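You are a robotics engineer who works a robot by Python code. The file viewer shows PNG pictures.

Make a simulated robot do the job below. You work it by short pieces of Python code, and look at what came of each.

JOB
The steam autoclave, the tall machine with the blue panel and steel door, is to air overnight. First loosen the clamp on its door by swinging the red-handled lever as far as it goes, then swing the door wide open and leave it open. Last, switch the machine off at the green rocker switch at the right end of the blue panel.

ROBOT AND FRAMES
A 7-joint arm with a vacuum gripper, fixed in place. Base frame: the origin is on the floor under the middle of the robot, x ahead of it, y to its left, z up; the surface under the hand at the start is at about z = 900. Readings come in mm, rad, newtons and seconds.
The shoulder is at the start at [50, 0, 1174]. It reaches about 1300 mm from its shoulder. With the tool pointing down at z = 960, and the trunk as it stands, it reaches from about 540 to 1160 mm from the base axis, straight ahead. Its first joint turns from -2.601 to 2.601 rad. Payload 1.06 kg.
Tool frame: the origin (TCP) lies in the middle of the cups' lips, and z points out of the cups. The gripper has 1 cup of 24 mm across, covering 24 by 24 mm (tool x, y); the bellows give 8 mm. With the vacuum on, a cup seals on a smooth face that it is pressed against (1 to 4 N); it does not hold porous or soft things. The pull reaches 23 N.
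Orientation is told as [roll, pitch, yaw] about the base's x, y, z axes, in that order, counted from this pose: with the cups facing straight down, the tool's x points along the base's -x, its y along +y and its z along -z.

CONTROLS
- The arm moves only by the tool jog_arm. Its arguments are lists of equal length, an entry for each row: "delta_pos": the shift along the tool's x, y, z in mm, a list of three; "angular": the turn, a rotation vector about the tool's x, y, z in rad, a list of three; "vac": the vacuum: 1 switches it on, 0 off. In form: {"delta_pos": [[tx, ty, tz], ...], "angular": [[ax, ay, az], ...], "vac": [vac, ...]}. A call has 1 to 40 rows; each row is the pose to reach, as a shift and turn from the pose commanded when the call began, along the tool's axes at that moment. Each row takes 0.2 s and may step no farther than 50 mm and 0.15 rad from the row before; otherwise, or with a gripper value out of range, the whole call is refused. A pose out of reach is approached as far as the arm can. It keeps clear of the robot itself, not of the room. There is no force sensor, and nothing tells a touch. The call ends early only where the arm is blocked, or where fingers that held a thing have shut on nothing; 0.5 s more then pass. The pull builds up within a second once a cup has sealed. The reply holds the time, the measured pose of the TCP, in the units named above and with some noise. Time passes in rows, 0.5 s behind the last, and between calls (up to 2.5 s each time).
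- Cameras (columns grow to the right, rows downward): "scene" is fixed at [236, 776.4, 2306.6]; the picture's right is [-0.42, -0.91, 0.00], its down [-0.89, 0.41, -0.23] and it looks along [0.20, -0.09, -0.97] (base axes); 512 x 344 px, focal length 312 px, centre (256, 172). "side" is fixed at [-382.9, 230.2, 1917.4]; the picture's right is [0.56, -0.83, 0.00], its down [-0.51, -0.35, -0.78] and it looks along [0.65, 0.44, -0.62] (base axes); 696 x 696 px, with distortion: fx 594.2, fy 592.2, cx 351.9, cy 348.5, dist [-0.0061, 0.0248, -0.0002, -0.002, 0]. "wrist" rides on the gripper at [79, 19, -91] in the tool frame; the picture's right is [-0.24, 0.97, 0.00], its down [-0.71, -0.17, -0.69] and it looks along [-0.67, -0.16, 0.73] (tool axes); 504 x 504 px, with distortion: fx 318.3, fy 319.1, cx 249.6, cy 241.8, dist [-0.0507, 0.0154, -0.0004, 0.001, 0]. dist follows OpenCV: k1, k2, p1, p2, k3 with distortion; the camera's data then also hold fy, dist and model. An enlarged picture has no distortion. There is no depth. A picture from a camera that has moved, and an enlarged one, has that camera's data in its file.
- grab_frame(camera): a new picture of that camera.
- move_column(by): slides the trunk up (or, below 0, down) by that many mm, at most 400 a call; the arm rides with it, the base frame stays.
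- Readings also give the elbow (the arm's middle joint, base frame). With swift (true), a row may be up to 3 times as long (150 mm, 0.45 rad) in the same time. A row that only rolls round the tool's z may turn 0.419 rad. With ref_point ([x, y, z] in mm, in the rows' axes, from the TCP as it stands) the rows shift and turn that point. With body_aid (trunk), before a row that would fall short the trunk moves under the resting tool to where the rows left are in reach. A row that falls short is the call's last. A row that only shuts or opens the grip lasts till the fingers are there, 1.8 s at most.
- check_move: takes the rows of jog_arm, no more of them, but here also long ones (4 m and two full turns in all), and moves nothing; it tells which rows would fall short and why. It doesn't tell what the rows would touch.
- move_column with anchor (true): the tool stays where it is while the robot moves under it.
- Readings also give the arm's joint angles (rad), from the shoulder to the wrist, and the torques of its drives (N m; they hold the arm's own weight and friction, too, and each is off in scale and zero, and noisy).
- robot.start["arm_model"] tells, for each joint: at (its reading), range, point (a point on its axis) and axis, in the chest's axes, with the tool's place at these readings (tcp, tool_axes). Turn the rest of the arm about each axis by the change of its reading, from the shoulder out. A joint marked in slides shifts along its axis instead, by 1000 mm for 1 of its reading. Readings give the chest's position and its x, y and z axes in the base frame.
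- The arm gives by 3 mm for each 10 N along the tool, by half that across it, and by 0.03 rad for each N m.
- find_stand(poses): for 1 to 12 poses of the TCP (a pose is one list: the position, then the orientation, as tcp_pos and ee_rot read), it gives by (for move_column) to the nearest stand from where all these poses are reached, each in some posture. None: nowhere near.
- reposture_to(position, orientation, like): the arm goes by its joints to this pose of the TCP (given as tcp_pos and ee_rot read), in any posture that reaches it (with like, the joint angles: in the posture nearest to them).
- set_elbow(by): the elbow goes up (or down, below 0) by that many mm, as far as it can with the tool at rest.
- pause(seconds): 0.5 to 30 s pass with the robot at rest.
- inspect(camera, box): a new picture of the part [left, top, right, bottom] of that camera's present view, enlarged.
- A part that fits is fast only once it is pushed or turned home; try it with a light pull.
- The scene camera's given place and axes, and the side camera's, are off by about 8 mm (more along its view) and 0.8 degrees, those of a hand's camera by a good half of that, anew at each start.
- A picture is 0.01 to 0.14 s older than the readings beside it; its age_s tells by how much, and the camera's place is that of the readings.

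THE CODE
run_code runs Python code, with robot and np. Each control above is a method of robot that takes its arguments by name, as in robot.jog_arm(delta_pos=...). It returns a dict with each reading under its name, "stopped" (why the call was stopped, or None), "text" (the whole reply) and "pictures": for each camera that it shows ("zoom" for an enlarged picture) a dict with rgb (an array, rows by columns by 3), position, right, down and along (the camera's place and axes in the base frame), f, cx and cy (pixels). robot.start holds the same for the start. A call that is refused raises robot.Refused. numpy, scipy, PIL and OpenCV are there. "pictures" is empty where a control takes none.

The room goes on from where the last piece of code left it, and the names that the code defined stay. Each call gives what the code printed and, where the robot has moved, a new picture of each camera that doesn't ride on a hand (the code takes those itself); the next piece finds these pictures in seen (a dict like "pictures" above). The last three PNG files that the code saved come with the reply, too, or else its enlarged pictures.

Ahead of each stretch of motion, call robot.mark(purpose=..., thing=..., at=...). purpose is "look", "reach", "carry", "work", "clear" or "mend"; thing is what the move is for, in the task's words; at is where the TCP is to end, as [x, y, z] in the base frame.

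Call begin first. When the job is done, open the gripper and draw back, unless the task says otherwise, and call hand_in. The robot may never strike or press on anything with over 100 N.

Request:
begin()

```text
The code runs in /workdir/runs/start0.
t: 0.0
tcp_pos: [925.1, 151.4, 1130.1]
ee_rot: [0.0, 0.0, -0.001]
joint angles: [-0.171, 1.737, 0.19, 0.229, 0.0, -1.737, 0.171]
joint torques: [-0.86, 25.05, 5.83, 3.43, 0.1, -0.28, 0.2]
elbow: [829.7, 135.6, 1307.5]
trunk travel left (down, up): [-669.0, 41.0]
chest position: [-0.4, 0.5, 1173.6]
chest axes: [[1.0, 0.0, 0.0], [0.0, 1.0, -0.0001], [0.0, 0.0001, 1.0]]
at 0 s; pictures: scene, side
```

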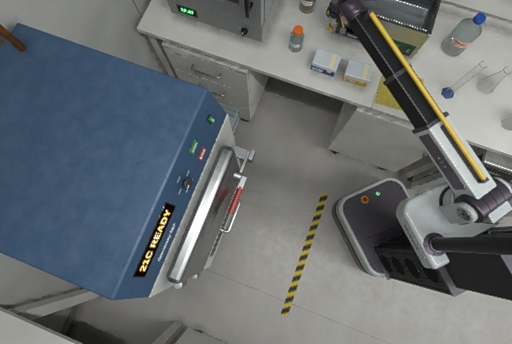

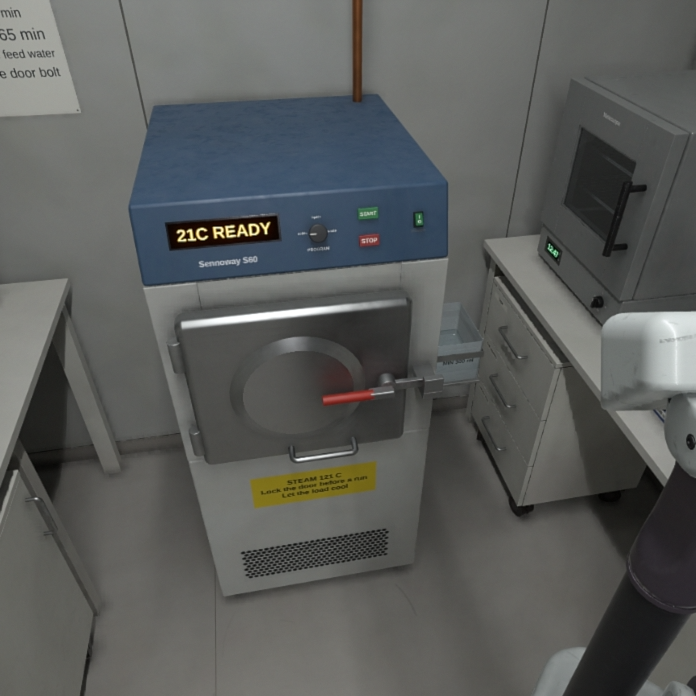

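```python
import json
from PIL import Image
s=robot.start
print(s.keys())
print(s['text'])
print(s['arm_model'])
for k,v in s['pictures'].items():
    print(k,{a:b for a,b in v.items() if a!='rgb'})
def save(p,n):
    Image.fromarray(np.asarray(p['rgb']).astype(np.uint8)).save(n)
r=robot.inspect(camera='side',box=[300,330,470,480]); z1=r['pictures']['zoom']; save(z1,'z1.png'); print(r['text'])
r=robot.inspect(camera='scene',box=[190,130,290,250]); z2=r['pictures']['zoom']; save(z2,'z2.png')
r=robot.inspect(camera='side',box=[130,170,490,530]); z3=r['pictures']['zoom']; save(z3,'z3.png')
print({a:b for a,b in z1.items() if a!='rgb'}, z1['rgb'].shape)
```

```text
dict_keys(['stopped', 'text', 't', 'tcp_pos', 'ee_rot', 'joint angles', 'joint torques', 'elbow', 'trunk travel left (down, up)', 'chest position', 'chest axes', 'pictures', 'arm_model'])
t: 0.0
tcp_pos: [925.1, 151.4, 1130.1]
ee_rot: [0.0, 0.0, -0.001]
joint angles: [-0.171, 1.737, 0.19, 0.229, 0.0, -1.737, 0.171]
joint torques: [-0.86, 25.05, 5.83, 3.43, 0.1, -0.28, 0.2]
elbow: [829.7, 135.6, 1307.5]
trunk travel left (down, up): [-669.0, 41.0]
chest position: [-0.4, 0.5, 1173.6]
chest axes: [[1.0, 0.0, 0.0], [0.0, 1.0, -0.0001], [0.0, 0.0001, 1.0]]
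{'at': [-0.17104, 1.73748, 0.19024, 0.22934, 0.0, -1.73748, 0.17087], 'range': [[-2.56563, 2.56563], [0.66323, 2.40855], [0.0, 0.31416], [0.0, 0.31416], [-2.86234, 2.86234], [-2.00713, 2.00713], [-3.00197, 3.00197]], 'point': [[50.0, -0.1, -129.9], [49.9, -0.1, 0.1], [584.6, 92.2, 91.4], [827.0, 134.0, 132.7], [827.0, 134.0, 132.7], [924.2, 150.8, 149.3], [924.2, 150.8, 84.3]], 'axis': [[0.0, 0.0001, -1.0], [0.1701, -0.9854, -0.0001], [0.9718, 0.1678, 0.1659], [0.9718, 0.1678, 0.1659], [0.9718, 0.1678, 0.1659], [0.1701, -0.9854, 0.0], [0.0, 0.0, -1.0]], 'slides': [False, False, True, True, False, False, False], 'tcp': [924.2, 150.8, -43.7], 'tool_axes': [[-1.0, 0.0, 0.0], [0.0, 1.0, 0.0], [0.0, 0.0, -1.0]]}
scene {'position': array([ 236. ,  776.4, 2306.6]), 'right': array([-0.4163, -0.9092,  0.    ]), 'down': array([-0.8858,  0.4056, -0.2255]), 'along': array([ 0.205 , -0.0939, -0.9742]), 'f': 312.0, 'cx': 256.0, 'cy': 172.0, 'age_s': 0.045}
wrist {'position': array([ 846.5,  169.8, 1220.4]), 'right': array([ 0.2348,  0.9721, -0.0011]), 'down': array([ 0.7083, -0.1703,  0.6851]), 'along': array([ 0.6658, -0.1616, -0.7285]), 'f': 318.3, 'cx': 249.6, 'cy': 241.8, 'fy': 319.1, 'dist': array([-0.0507,  0.0154, -0.0004,  0.001 ,  0.    ]), 'model': 'radial', 'age_s': 0.016}
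side {'position': array([-382.9,  230.2, 1917.4]), 'right': array([ 0.5638, -0.8259,  0.    ]), 'down': array([-0.5121, -0.3496, -0.7846]), 'along': array([ 0.648 ,  0.4423, -0.62  ]), 'f': 594.2, 'cx': 351.9, 'cy': 348.5, 'fy': 592.2, 'dist': array([-0.0061,  0.0248, -0.0002, -0.002 ,  0.    ]), 'model': 'radial', 'age_s': 0.048}
4.09 times; it has an f, cx and cy of its own
{'position': array([-382.9,  230.2, 1917.4]), 'right': array([ 0.5638, -0.8259,  0.    ]), 'down': array([-0.5121, -0.3496, -0.7846]), 'along': array([ 0.648 ,  0.4423, -0.62  ]), 'f': 2429.7, 'cx': 211.9, 'cy': 115.8, 'age_s': 0.048} (696, 696, 3)
at 0 s; pictures: z1.png, z2.png, z3.png
```

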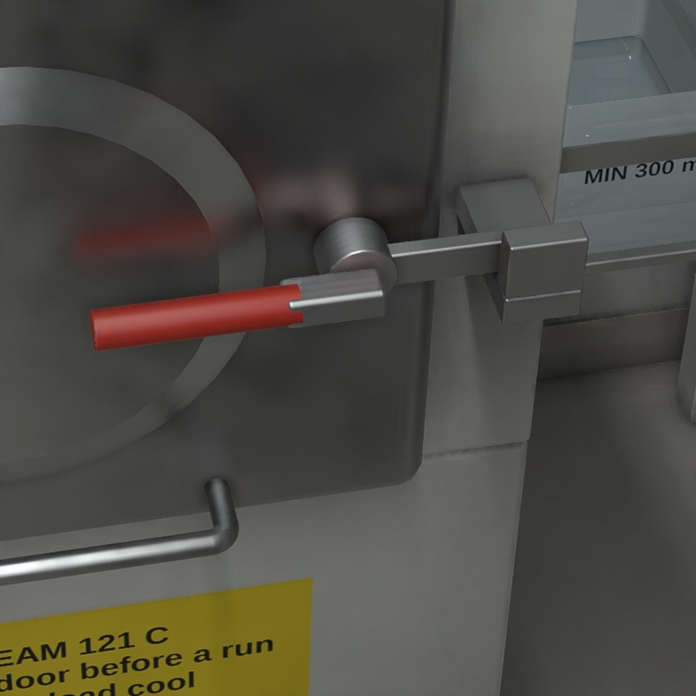

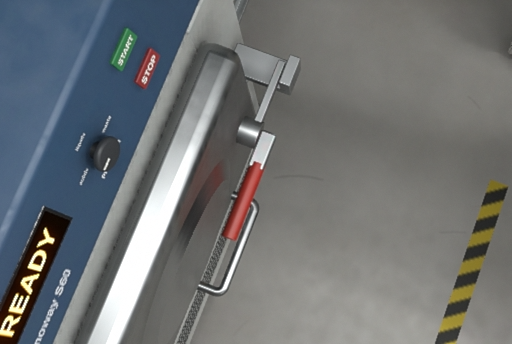

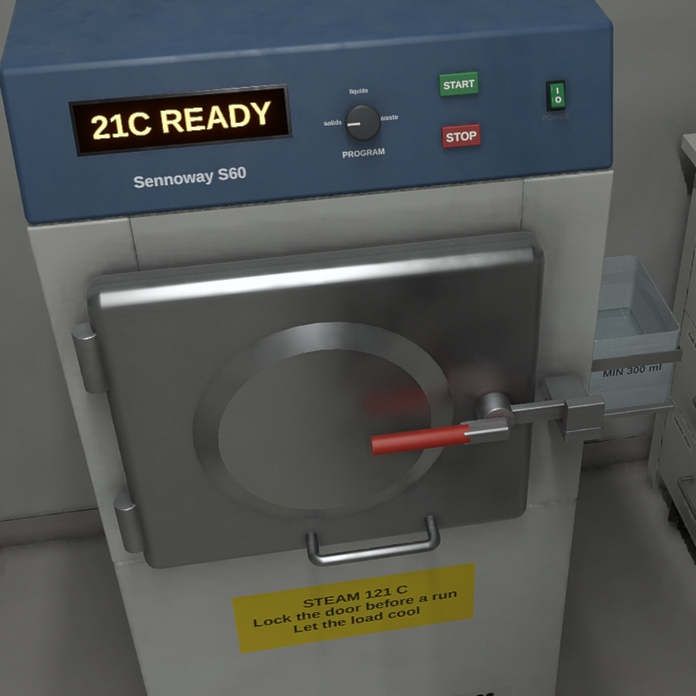

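```python
r=robot.inspect(camera='side',box=[360,340,460,430]); z4=r['pictures']['zoom']; save(z4,'z1.png')
r=robot.inspect(camera='scene',box=[215,138,275,198]); z5=r['pictures']['zoom']; save(z5,'z2.png'); print(r['text'])
r=robot.inspect(camera='side',box=[380,180,460,260]); z6=r['pictures']['zoom']; save(z6,'z3.png')
```

```text
5.73 times; it has an f, cx and cy of its own
at 0 s; pictures: z1.png, z2.png, z3.png
```

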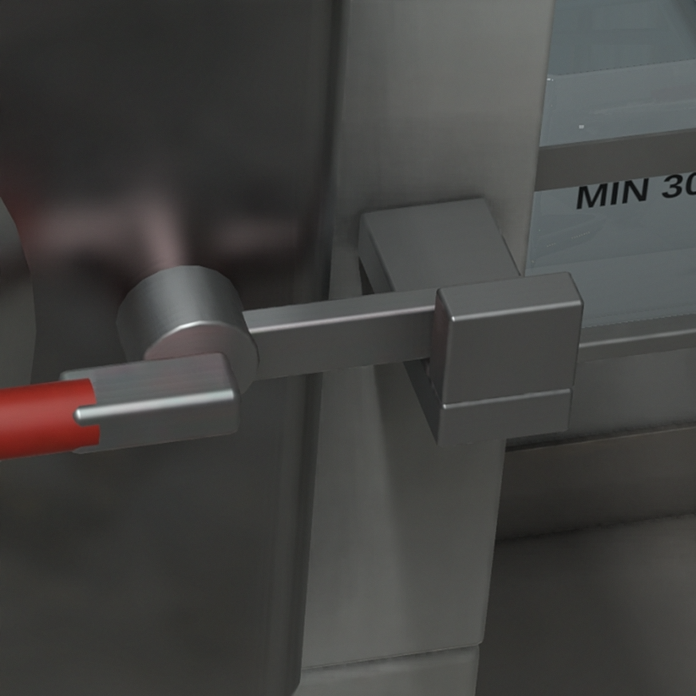

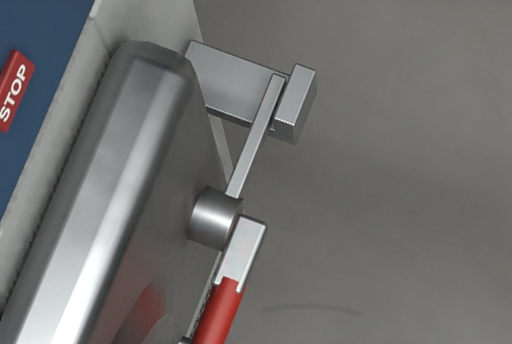

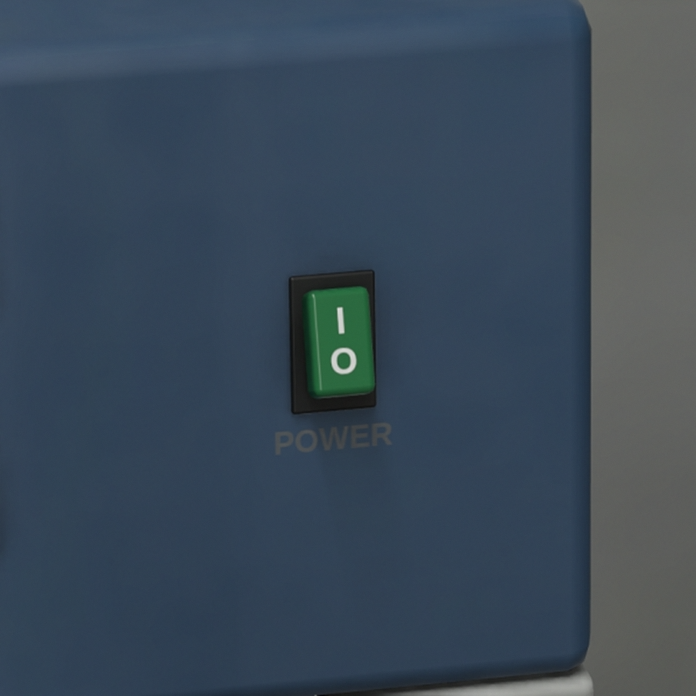

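```python
r=robot.inspect(camera='side',box=[0,0,130,130]); z7=r['pictures']['zoom']; save(z7,'z1.png')
r=robot.inspect(camera='scene',box=[290,0,450,110]); z8=r['pictures']['zoom']; save(z8,'z2.png'); print(r['text'])
save(s['pictures']['wrist'],'z3.png')
```

```text
3.13 times; it has an f, cx and cy of its own
at 0 s; pictures: z1.png, z2.png, z3.png
```

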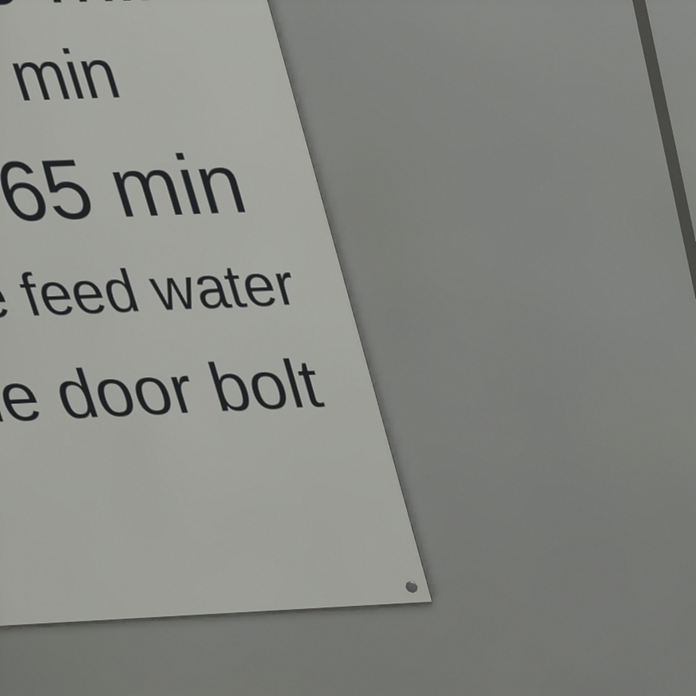

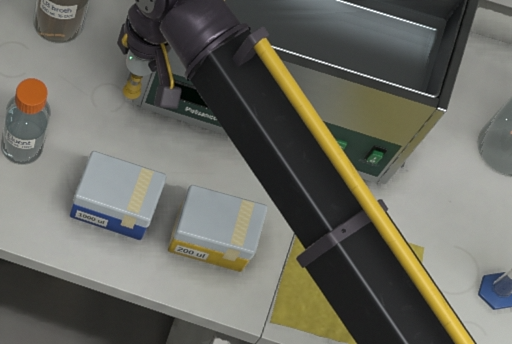

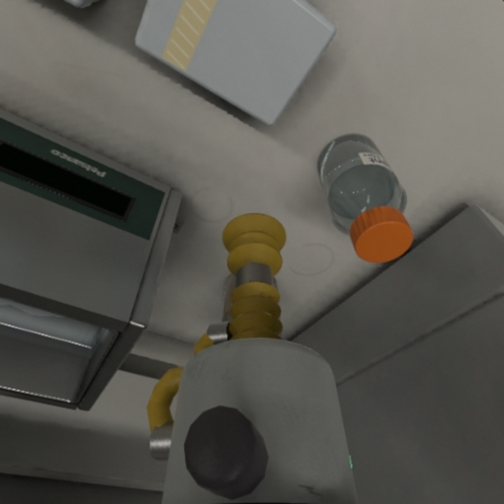

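```python
import cv2
from scipy.spatial.transform import Rotation as Rot
np.set_printoptions(precision=3,suppress=True,linewidth=160)
def ray(p,u,v):
    f=p['f']; fy=p.get('fy',f)
    if 'dist' in p and p['dist'] is not None:
        K=np.array([[f,0,p['cx']],[0,fy,p['cy']],[0,0,1.]])
        x,y=cv2.undistortPoints(np.array([[[u,v]]],float),K,np.array(p['dist'],float))[0,0]
    else:
        x,y=(u-p['cx'])/f,(v-p['cy'])/fy
    d=np.array(p['along'])+x*np.array(p['right'])+y*np.array(p['down'])
    return np.array(p['position'],float),d/np.linalg.norm(d)
def proj(p,X):
    X=np.atleast_2d(np.array(X,float))-p['position']
    c=np.stack([X@p['right'],X@p['down'],X@p['along']],1)
    f=p['f']; fy=p.get('fy',f)
    K=np.array([[f,0,p['cx']],[0,fy,p['cy']],[0,0,1.]])
    d=np.array(p['dist'],float) if 'dist' in p else np.zeros(5)
    return cv2.projectPoints(c,np.zeros(3),np.zeros(3),K,d)[0][:,0]
def tri(*obs):
    A=np.zeros((3,3));b=np.zeros(3);rs=[]
    for p,u,v in obs:
        o,d=ray(p,u,v);M=np.eye(3)-np.outer(d,d);A+=M;b+=M@o;rs.append((o,M))
    X=np.linalg.solve(A,b)
    return X,[round(float(np.linalg.norm(M@(X-o))),1) for o,M in rs]
def onplane(p,u,v,P,n):
    o,d=ray(p,u,v); return o+d*((np.array(P)-o)@n)/(d@n)
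def big(p,n,k=2,box=None):
    a=np.asarray(p['rgb']).astype(np.uint8)
    if box: a=a[box[1]:box[3],box[0]:box[2]]
    Image.fromarray(a).resize((a.shape[1]*k,a.shape[0]*k),Image.BICUBIC).save(n)
print('keeper top front right',tri((z4,582,301),(z5,316,69)))
print('keeper top front left',tri((z4,451,318),(z5,293,125)))
print('keeper top back right',tri((z4,569,273),(z5,298,63)))
print('keeper base right',tri((z4,484,198),(z5,192,40)))
print('handle end top',tri((z1,92,311),(z2,231,238)))
print('start',tri((z3,459,84),(z2,125,48)))
print('stop',tri((z3,461,136),(z2,148,68)))
print('knob',tri((z3,364,123),(z2,107,154)))
print('pull left',tri((z3,314,560),(z2,220,292)))
print('pull right',tri((z3,436,545),(z2,256,206)))
r=robot.inspect(camera='scene',box=[182,90,242,150]); z9=r['pictures']['zoom']; big(z9,'z1.png')
r=robot.inspect(camera='scene',box=[130,235,210,305]); z10=r['pictures']['zoom']; big(z10,'z2.png')
r=robot.inspect(camera='side',box=[130,300,300,480]); z11=r['pictures']['zoom']; save(z11,'z3.png')
```

```text
keeper top front right (array([ 587.032,  624.301, 1024.926]), [11.7, 11.7])
keeper top front left (array([ 555.59 ,  656.862, 1023.724]), [10.8, 10.8])
keeper top back right (array([ 596.956,  634.451, 1025.006]), [11.6, 11.6])
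keeper base right (array([659.283, 696.463, 985.309]), [11.6, 11.6])
handle end top (array([ 386.256,  823.448, 1017.375]), [8.8, 8.8])
start (array([ 578.347,  834.922, 1378.936]), [9.1, 9.1])
stop (array([ 565.248,  822.876, 1326.156]), [9.0, 9.0])
knob (array([ 486.421,  897.274, 1352.76 ]), [6.5, 6.5])
pull left (array([336.524, 882.352, 813.645]), [10.0, 10.0])
pull right (array([442.517, 770.397, 814.327]), [8.7, 8.7])
at 0 s; pictures: z1.png, z2.png, z3.png
```

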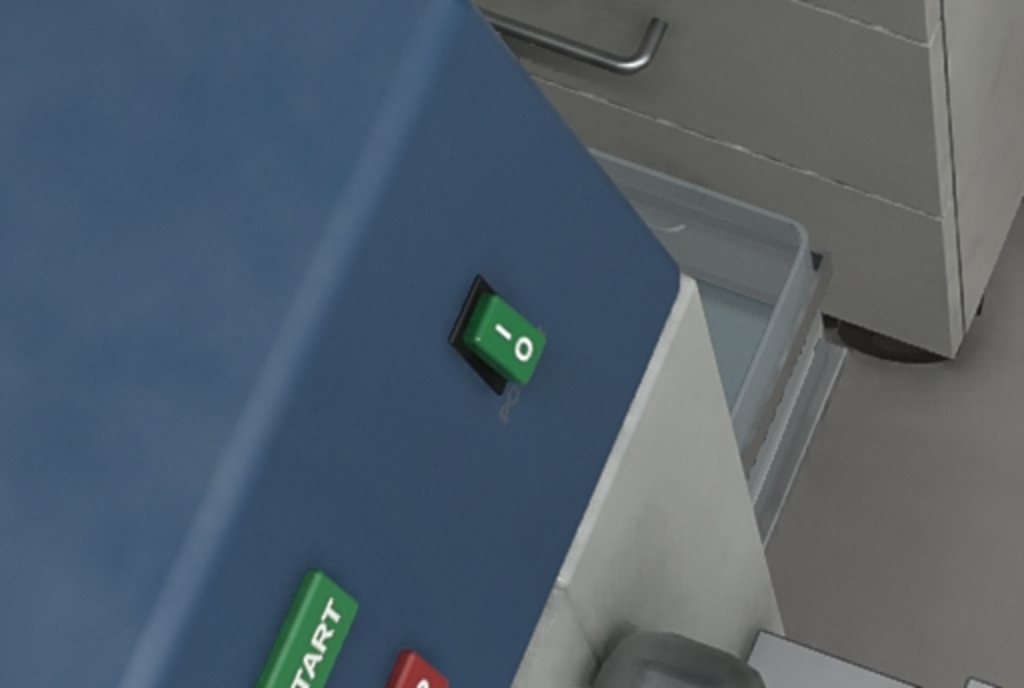

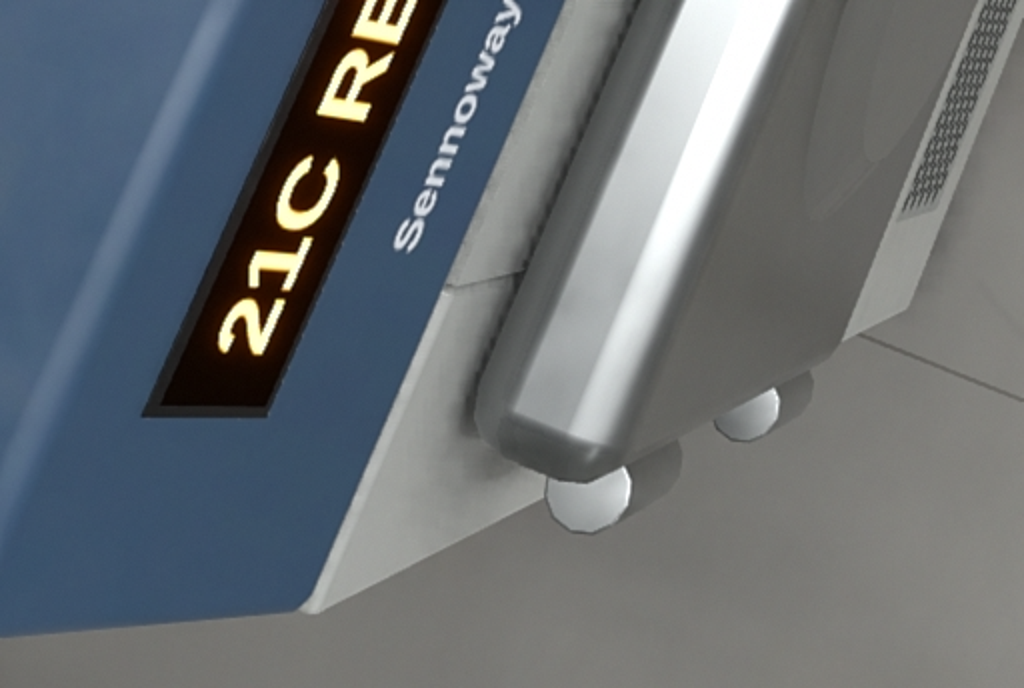

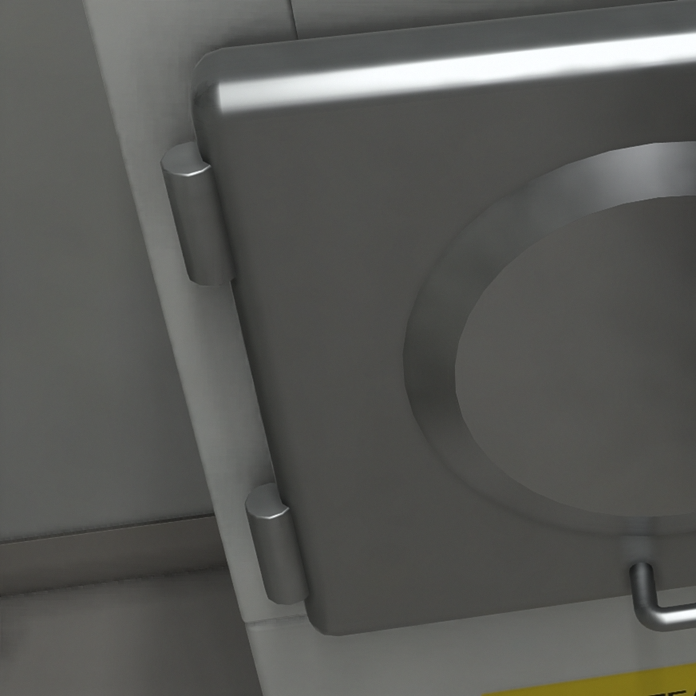

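```python
r=robot.inspect(camera='scene',box=[305,0,375,58]); z12=r['pictures']['zoom']; big(z12,'z1.png')
print(proj(z12,s['tcp_pos'])*2)
r=robot.inspect(camera='side',box=[120,180,300,320]); z13=r['pictures']['zoom']; save(z13,'z2.png')
r=robot.inspect(camera='scene',box=[320,120,512,320]); z14=r['pictures']['zoom']; big(z14,'z3.png')
print('hinge top',tri((z11,186,160),(z10,294,245)))
print('hinge low',tri((z11,267,500),(z10,373,204)))
print('O',tri((z6,343,360),(z9,262,174.5)))
print('I',tri((z6,340,320),(z9,251.5,166)))
```

```text
[[289.143 394.561]]
hinge top (array([ 219.995, 1085.035, 1161.75 ]), [5.6, 5.6])
hinge low (array([ 219.058, 1079.87 ,  903.748]), [7.3, 7.3])
O (array([ 642.56 ,  747.928, 1359.852]), [9.6, 9.6])
I (array([ 646.25 ,  751.546, 1367.844]), [9.5, 9.5])
at 0 s; pictures: z1.png, z2.png, z3.png
```

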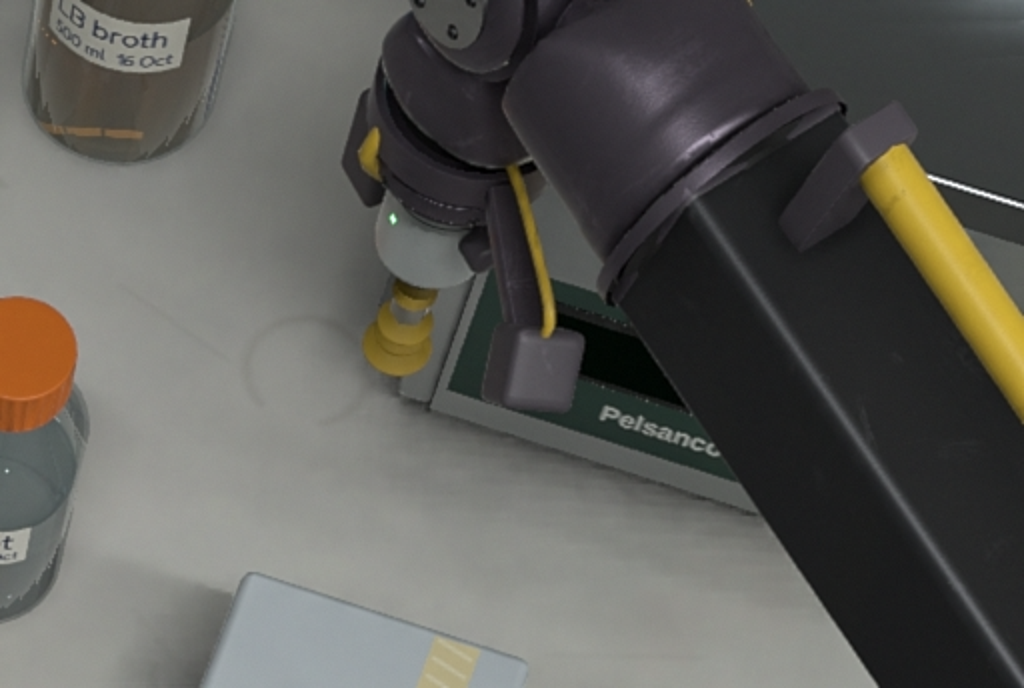

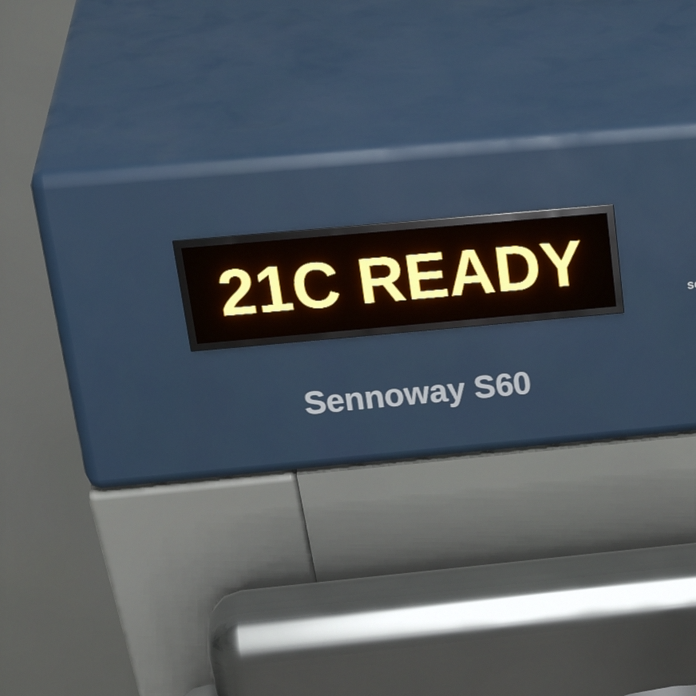

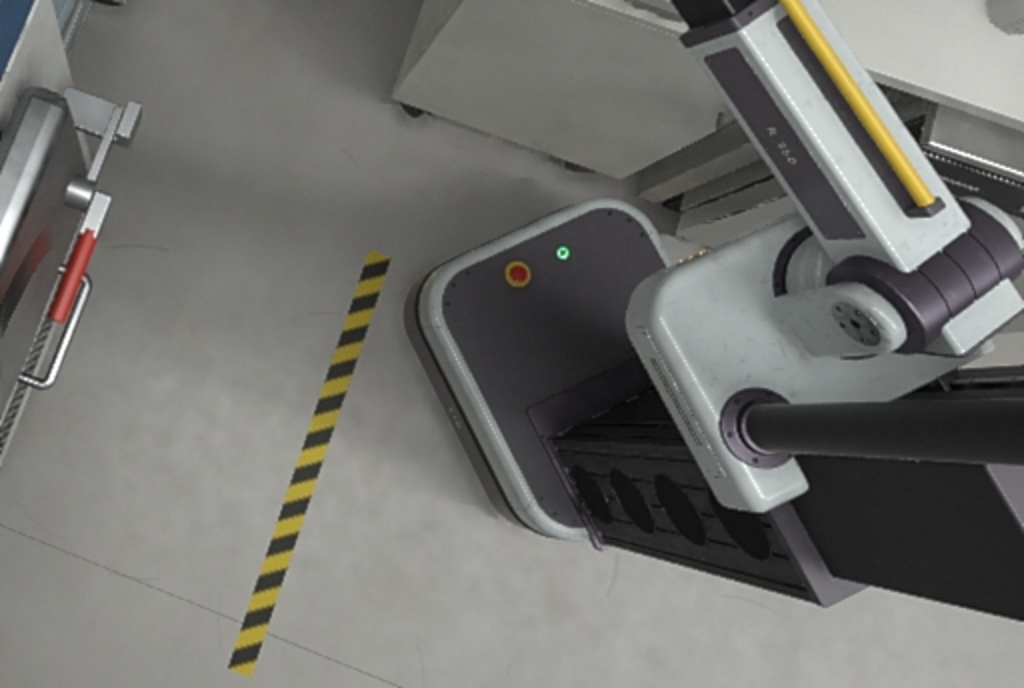

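```python
r=robot.inspect(camera='side',box=[470,220,640,400]); z15=r['pictures']['zoom']; save(z15,'z1.png')
r=robot.inspect(camera='scene',box=[130,0,280,100]); z16=r['pictures']['zoom']; big(z16,'z2.png')
r=robot.inspect(camera='scene',box=[280,15,385,90]); z17=r['pictures']['zoom']; big(z17,'z3.png')
```

```text
at 0 s; pictures: z1.png, z2.png, z3.png
```

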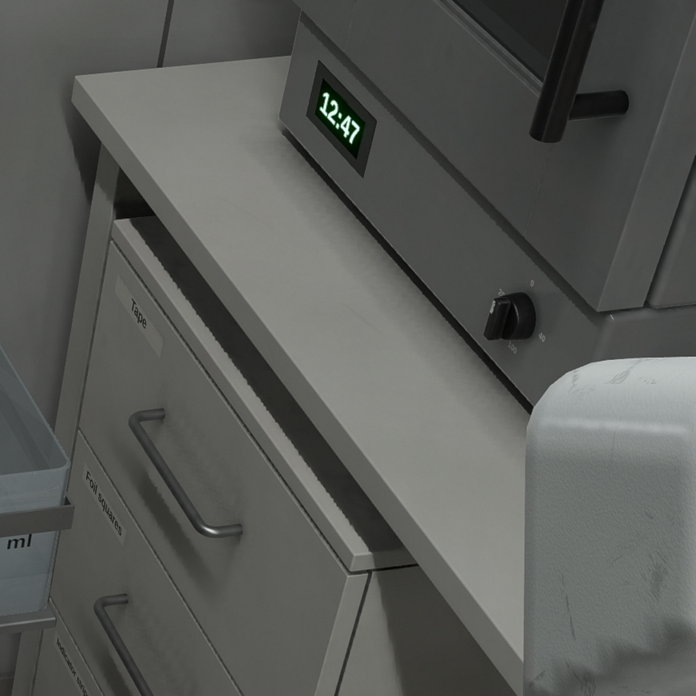

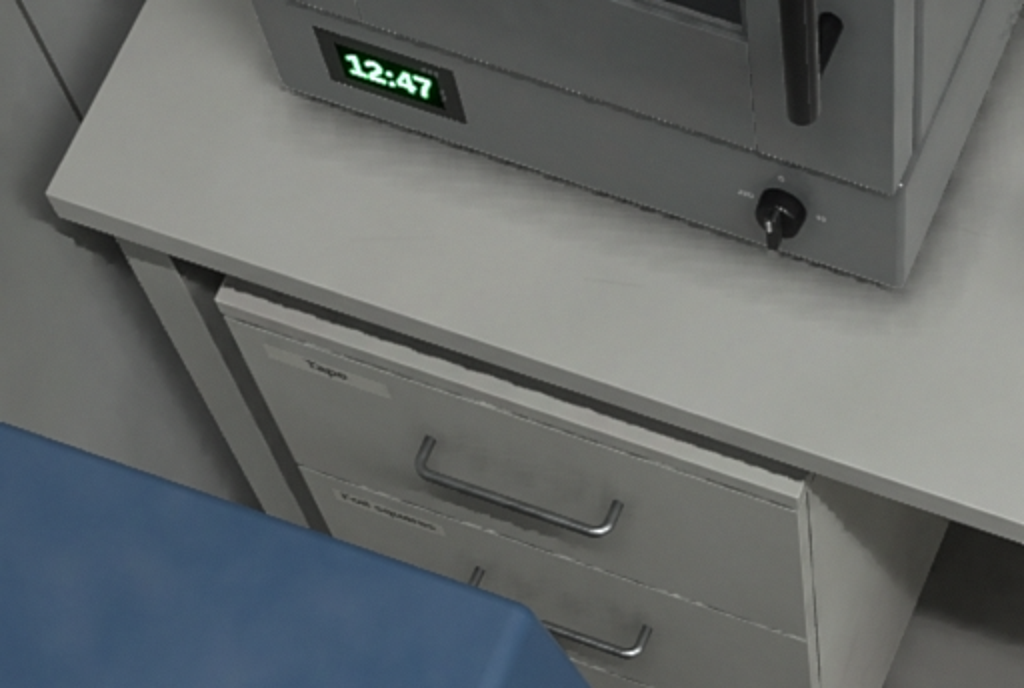

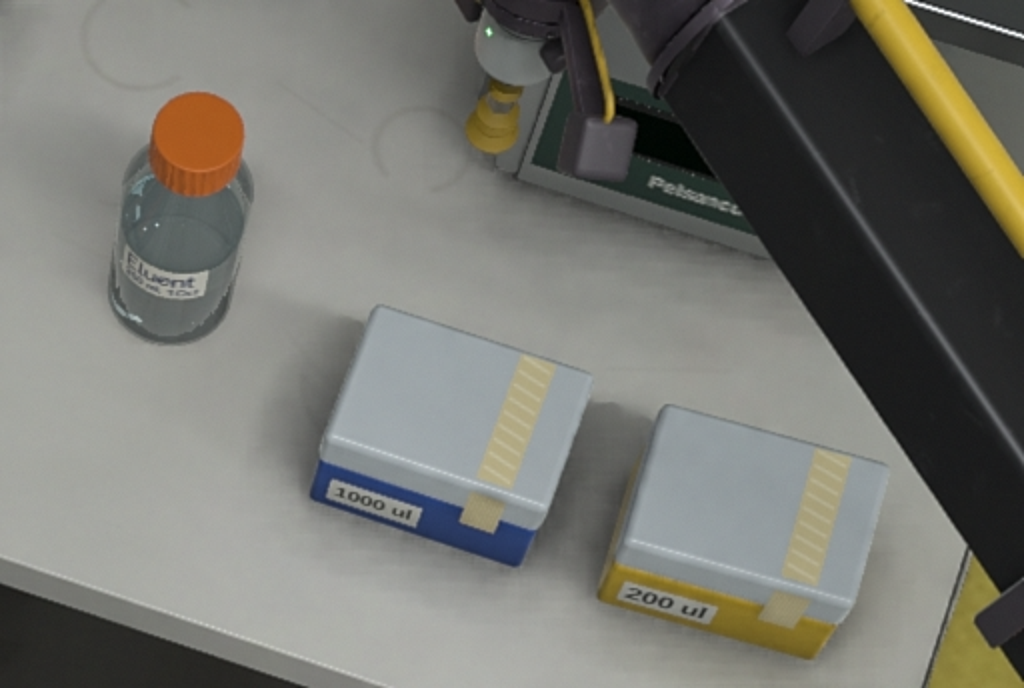

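```python
from scipy.optimize import least_squares
w0=s['pictures']['wrist']
for p in [z1,z3,z4,z6,z7,z11,z13,z15,s['pictures']['side']]: p['cam']='side'
for p in [z2,z5,z8,z9,z10,z12,z14,z16,z17,s['pictures']['scene']]: p['cam']='scene'
w0['cam']='wrist'
h=lambda p,u,v:(p,(u+.5)/2-.5,(v+.5)/2-.5)
OBS={
'k1':[(z4,582,301),(z5,316,69)],'k2':[(z4,451,318),(z5,293,125)],'k3':[(z4,569,273),(z5,298,63)],'k4':[(z4,484,198),(z5,192,40)],
'start':[(z3,459,84),(z2,125,48)],'stop':[(z3,461,136),(z2,148,68)],
'h1':[(z11,186,160),h(z10,588,490)],'h2':[(z11,267,500),h(z10,746,408)],
'O':[(z6,343,360),h(z9,524,349)],'I':[(z6,340,320),h(z9,503,332)],
'swTL':[(z6,289,277),h(z9,449,341)],'swTR':[(z6,373,270),h(z9,479,275)],'swBL':[(z6,292,414),h(z9,501,394)],
'dTL':[(z13,173,240),h(z10,143,416)],'dBL':[(z13,191,351),h(z10,267,417)],
'seam':[(z13,296,474),h(z10,447,288)],
'bench':[(z15,75,77),h(z16,47,194)],'oTL':[(z15,318,60),h(z16,313,26)],'oBR':[(z15,363,177),h(z16,467,123)],'cab':[(z15,353,557),h(z16,801,483)],
'cap':[(w0,383,240),h(z17,198,132)],'b1':[(w0,272,122),h(z17,380,307)],'b2':[(w0,335,29),h(z17,326,437)],'b3':[(w0,137,41),h(z17,591,376)],
'tcp0':[(w0,254,236),h(z12,397,346)],
}
KNOWN={'tcp0':(np.array(s['tcp_pos']),1.5)}
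CONS=[lambda P:(P['h1']-P['h2'])[:2]/0.7, lambda P:[(P['k1'][2]-P['k2'][2])/0.7], lambda P:[(P['bench'][2]-900)/8]]
CAM={'scene':np.zeros(6),'side':np.zeros(6),'wrist':np.zeros(6)}
def corr(p,C=None):
    c=(C or CAM)[p['cam']]
    R=np.stack([p['right'],p['down'],p['along']],1)
    U,_,Vt=np.linalg.svd(R);R=U@Vt
    R2=R@Rot.from_rotvec(c[3:]).as_matrix()
    q=dict(p);q['position']=np.array(p['position'])+R@c[:3];q['right'],q['down'],q['along']=R2.T
    return q
def bundle(verbose=True):
    global CAM,PT
    names=list(OBS)
    pre={n:[] for n in names}
    for n in names:
        for p,u,v in OBS[n]:
            o,d=ray(p,u,v);R=np.stack([p['right'],p['down'],p['along']],1);dc=np.linalg.solve(R,d)
            U,_,Vt=np.linalg.svd(R);R=U@Vt
            sig={'scene':0.0007,'side':0.0006,'wrist':0.004}[p['cam']]
            pre[n].append((p['cam'],o,R,dc[:2]/dc[2],sig))
    x0=np.concatenate([CAM['scene'],CAM['side'],CAM['wrist']]+[KNOWN[n][0] if n in KNOWN else tri(*[(corr(p),u,v) for p,u,v in OBS[n]])[0] for n in names])
    def res(x,det=False):
        C={'scene':x[:6],'side':x[6:12],'wrist':x[12:18]};P={n:x[18+3*i:21+3*i] for i,n in enumerate(names)}
        RC={k:Rot.from_rotvec(c[3:]).as_matrix() for k,c in C.items()}
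        out=[];D={}
        for k,c in C.items():
            m=0.55 if k=='wrist' else 1
            out+=list(c[:3]/(np.array([7,7,12])*m))+list(c[3:]/(np.radians(0.7)*m))
        for n in names:
            D[n]=[]
            for k,o,R,xy,sig in pre[n]:
                q=RC[k].T@(R.T@(P[n]-o)-C[k][:3]);e=(q[:2]/q[2]-xy)/sig;out+=list(e);D[n].append(round(float(np.linalg.norm(e)),1))
            if n in KNOWN: out+=list((P[n]-KNOWN[n][0])/KNOWN[n][1])
        for f in CONS: out+=list(f(P))
        return (C,P,D) if det else np.array(out)
    sol=least_squares(res,x0,loss='soft_l1',f_scale=2,x_scale='jac')
    CAM,PT,D=res(sol.x,True)
    cov=np.linalg.inv(sol.jac.T@sol.jac);sd=np.sqrt(np.diag(cov))
    for k,c in CAM.items(): print(k,c[:3],np.degrees(c[3:]))
    if verbose:
        for i,n in enumerate(names): print(n,PT[n].round(1),sd[18+3*i:21+3*i].round(1),D[n])
bundle()
```

```text
scene [-4.312  0.595 10.139] [-0.45  -1.079 -0.457]
side [ 1.031 -2.67  -8.126] [-0.023 -0.168 -0.154]
wrist [-0.87  -0.866 -0.11 ] [-0.087 -0.079  0.129]
k1 [ 602.   644.8 1003.5] [4.7 3.4 6.9] [0.3, 0.2]
k2 [ 569.3  677.6 1003.5] [4.8 3.6 6.9] [0.7, 0.8]
k3 [ 611.7  655.1 1004.2] [4.8 3.4 7. ] [0.4, 0.4]
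k4 [674.3 718.9 964.3] [5.2 3.7 7.1] [0.7, 0.7]
start [ 584.8  852.5 1374.3] [5.5 4.  5.8] [1.1, 1.0]
stop [ 572.5  841.3 1319.7] [5.4 4.  6. ] [0.5, 0.4]
h1 [ 223.4 1107.1 1151.6] [6.7 6.6 6.9] [0.7, 0.5]
h2 [ 223.5 1107.2  883.2] [6.7 6.7 8.2] [0.1, 0.2]
O [ 650.9  765.9 1353.3] [5.2 3.5 5.8] [0.2, 0.2]
I [ 654.4  769.4 1361.6] [5.3 3.5 5.7] [0.2, 0.2]
swTL [ 654.8  784.3 1368.9] [5.3 3.6 5.7] [0.1, 0.1]
swTR [ 669.6  769.2 1369. ] [5.3 3.5 5.7] [0.2, 0.2]
swBL [ 648.   777.  1336.8] [5.3 3.6 5.8] [0.2, 0.2]
dTL [ 296.7 1148.4 1387.8] [6.6 6.4 6.4] [0.0, 0.0]
dBL [ 284.7 1136.6 1332.6] [6.6 6.4 6.5] [0.2, 0.2]
seam [ 302.5 1094.6 1262.9] [6.4 6.1 6.6] [1.0, 0.9]
bench [1478.9  927.2  899.2] [9.4 5.7 7.8] [0.3, 0.2]
oTL [1437.4  698.  1002.4] [8.6 4.8 7.5] [0.3, 0.3]
oBR [1362.   620.8  949.2] [8.  4.4 7.6] [0.6, 0.6]
cab [1074.9  488.9  796.6] [7.6 4.  8.5] [4.8, 4.4]
cap [1042.9  232.9 1031.3] [3.4 2.1 4.2] [0.5, 0.5]
b1 [954.4 161.3 961.4] [3.5 2.4 5.6] [0.2, 0.2]
b2 [900.9 217.8 955.6] [3.  2.1 4.9] [0.0, 0.0]
b3 [873.5  79.2 959.9] [3.3 3.4 7.1] [0.0, 0.0]
tcp0 [ 925.1  151.4 1130.2] [1.4 1.4 1.4] [0.2, 0.3]
at 0 s; pictures: none, as the robot has not moved
```

```python
del OBS['cab']
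OBS['seamR']=[(z3,523,179),h(z9,558,582)]
CONS.append(lambda P:[(P['seam'][2]-P['seamR'][2])/1.5])
bundle(False)
def setframe():
    global H,U,N,Z,M
    Z=np.array([0,0,1.]);H=(PT['h1']+PT['h2'])/2;H[2]=0
    U=PT['seamR']-PT['seam'];U[2]=0;U/=np.linalg.norm(U);N=np.cross(U,Z);M=np.stack([U,N,Z],1)
    print('H',H,'U',U,np.degrees(np.arctan2(U[1],U[0])),'N',N)
setframe()
tom=lambda X:(np.array(X)-H)@M
frm=lambda x:H+np.array(x,float)@M.T
def T(*obs):
    X,e=tri(*[(corr(p),u,v) for p,u,v in obs]);return tom(X).round(1),e
def OP(p,u,v,ax,val):
    e=np.zeros(3);e[ax]=1
    return tom(onplane(corr(p),u,v,frm(e*val),M[:,ax])).round(1)
for n in PT: print(n,tom(PT[n]).round(1))
print('handle end',T((z1,94,330),(z2,231,238)))
print('handle start',T((z4,95,411),(z5,229,284)))
print('hub front centre',T((z4,200,365),(z5,232,226)))
print('lever top front right',T((z4,236,392),(z5,267,225)))
print('lever top back right',T((z4,222,353),(z5,242,214)))
print('bolt tip',T((z4,243,312),(z5,226,192)))
print('pull left',T((z3,314,560),(z2,220,292)),'right',T((z3,436,545),(z2,256,206)))
print('pull base left',T((z11,641,566),(z2,199,286)), 'right',T((z1,217,483),(z2,233,194)))
print('shoulder',tom([50,0,1174]),'tcp',tom(s['tcp_pos']))
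```

```text
scene [-6.659  0.532  9.181] [-0.47  -0.996 -0.442]
side [ 1.574  0.111 -7.624] [ 0.095 -0.23  -0.06 ]
wrist [-0.877 -0.828 -0.572] [-0.081 -0.088  0.118]
H [ 223.239 1108.095    0.   ] U [ 0.71  -0.704  0.   ] -44.76353352873874 N [-0.704 -0.71   0.   ]
k1 [ 594.3   61.9 1003.2]
k2 [ 548.1   61.6 1003.1]
k3 [ 594.    47.8 1003.9]
k4 [593.5 -41.6 964.3]
start [ 436.4  -74.3 1373.4]
stop [ 435.6  -57.6 1319. ]
h1 [  -0.     0.  1151.8]
h2 [  0.  -0. 884.]
O [ 544.6  -59.3 1352.3]
I [ 544.6  -64.3 1360.6]
swTL [ 534.3  -75.2 1367.9]
swTR [ 555.5  -74.9 1368. ]
swBL [ 534.6  -65.1 1335.9]
dTL [  23.1  -81.6 1387.7]
dBL [  22.8  -64.6 1332.5]
seam [  65.   -47.3 1262.7]
bench [1017.1 -754.   901.2]
oTL [1149.7 -563.2 1003.1]
oBR [1150.5 -455.5  949.7]
cap [1198.1   44.2 1031.5]
b1 [1185.6  157.5  961.7]
b2 [1107.8  155.1  955.8]
b3 [1186.   272.9  960.2]
tcp0 [1172.1  185.  1130.2]
seamR [ 506.8  -47.3 1262.6]
handle end (array([307.1,  62.3, 982.1]), [0.0, 0.0])
handle start (array([424.6,  57.9, 978.1]), [2.5, 2.5])
hub front centre (array([465.2,  43.9, 979.9]), [1.5, 1.5])
lever top front right (array([472.4,  69.2, 989.2]), [0.3, 0.3])
lever top back right (array([473.2,  48.5, 988.4]), [0.3, 0.3])
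bolt tip (array([484.5,  31.4, 990.2]), [0.1, 0.1])
pull left (array([226.5,  54.9, 787.1]), [0.8, 0.8]) right (array([384. ,  58.7, 786.6]), [2.0, 2.0])
pull base left (array([225.2,  20.3, 799.2]), [1.1, 1.1]) right (array([386.5,  15.2, 792.7]), [0.1, 0.1])
shoulder [ 657.298  908.761 1174.   ] tcp [1172.023  185.034 1130.1  ]
at 0 s; pictures: none, as the robot has not moved
```

```python
def overlay(p,curves,name,k=1):
    a=np.asarray(p['rgb']).astype(np.uint8)
    a=cv2.resize(a,None,fx=k,fy=k,interpolation=cv2.INTER_CUBIC).copy()
    for c,col in curves:
        q=(proj(corr(p),frm(c))+.5)*k-.5
        cv2.polylines(a,[np.round(q*16).astype(np.int32)],False,col,1,cv2.LINE_AA,4)
    Image.fromarray(a).save(name)
tt=np.linspace(0,2*np.pi,60)
circn=lambda u,n,z,r:np.stack([u+r*np.cos(tt),n+0*tt,z+r*np.sin(tt)],1)
circu=lambda u,n,z,r:np.stack([u+0*tt,n+r*np.cos(tt),z+r*np.sin(tt)],1)
rect=lambda u0,u1,n,z0,z1:np.array([[u0,n,z0],[u1,n,z0],[u1,n,z1],[u0,n,z1],[u0,n,z0]],float)
sd=s['pictures']['side'];sc=s['pictures']['scene']
print('left bench corner',OP(sd,70,279,2,900),OP(sd,0,455,2,900), OP(sc,82,344,2,900),OP(sc,0,308,2,900))
print('left cabinet',OP(sd,17,462,2,800),OP(sd,95,612,2,70))
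print('dome outer',OP(z3,192,430,1,18),OP(z3,453,410,1,18),OP(z3,325,322,1,18))
print('door',OP(z3,150,568,1,18),OP(z3,527,515,1,18),OP(z3,100,303,1,18),OP(z3,540,265,1,18))
G=(0,255,0);Y=(255,255,0);C=(0,255,255)
cur=[(circn(463,46,978,20),G),(circn(463,18,978,20),Y),(circu(307,59,978,11.5),G),(circu(424,59,978,11.5),G),(rect(8,508,18,770,1200),C)]
overlay(z1,cur,'z1.png');overlay(z2,cur,'z2.png',2);overlay(z3,cur,'z3.png')
```

```text
left bench corner [-407.1 -752.9  900. ] [-424.9   15.5  900. ] [-405.5 -323.9  900. ] [-407.4 -715.6  900. ]
left cabinet [-438.2  -54.3  800. ] [-443.2  -59.3   70. ]
dome outer [  98.2   18.  1003.5] [414.7  18.  982.7] [ 264.6   18.  1140.5]
door [ 15.1  18.  775.2] [520.4  18.  774.2] [  25.9   18.  1199.9] [ 513.5   18.  1186.7]
at 0 s; pictures: z1.png, z2.png, z3.png
```

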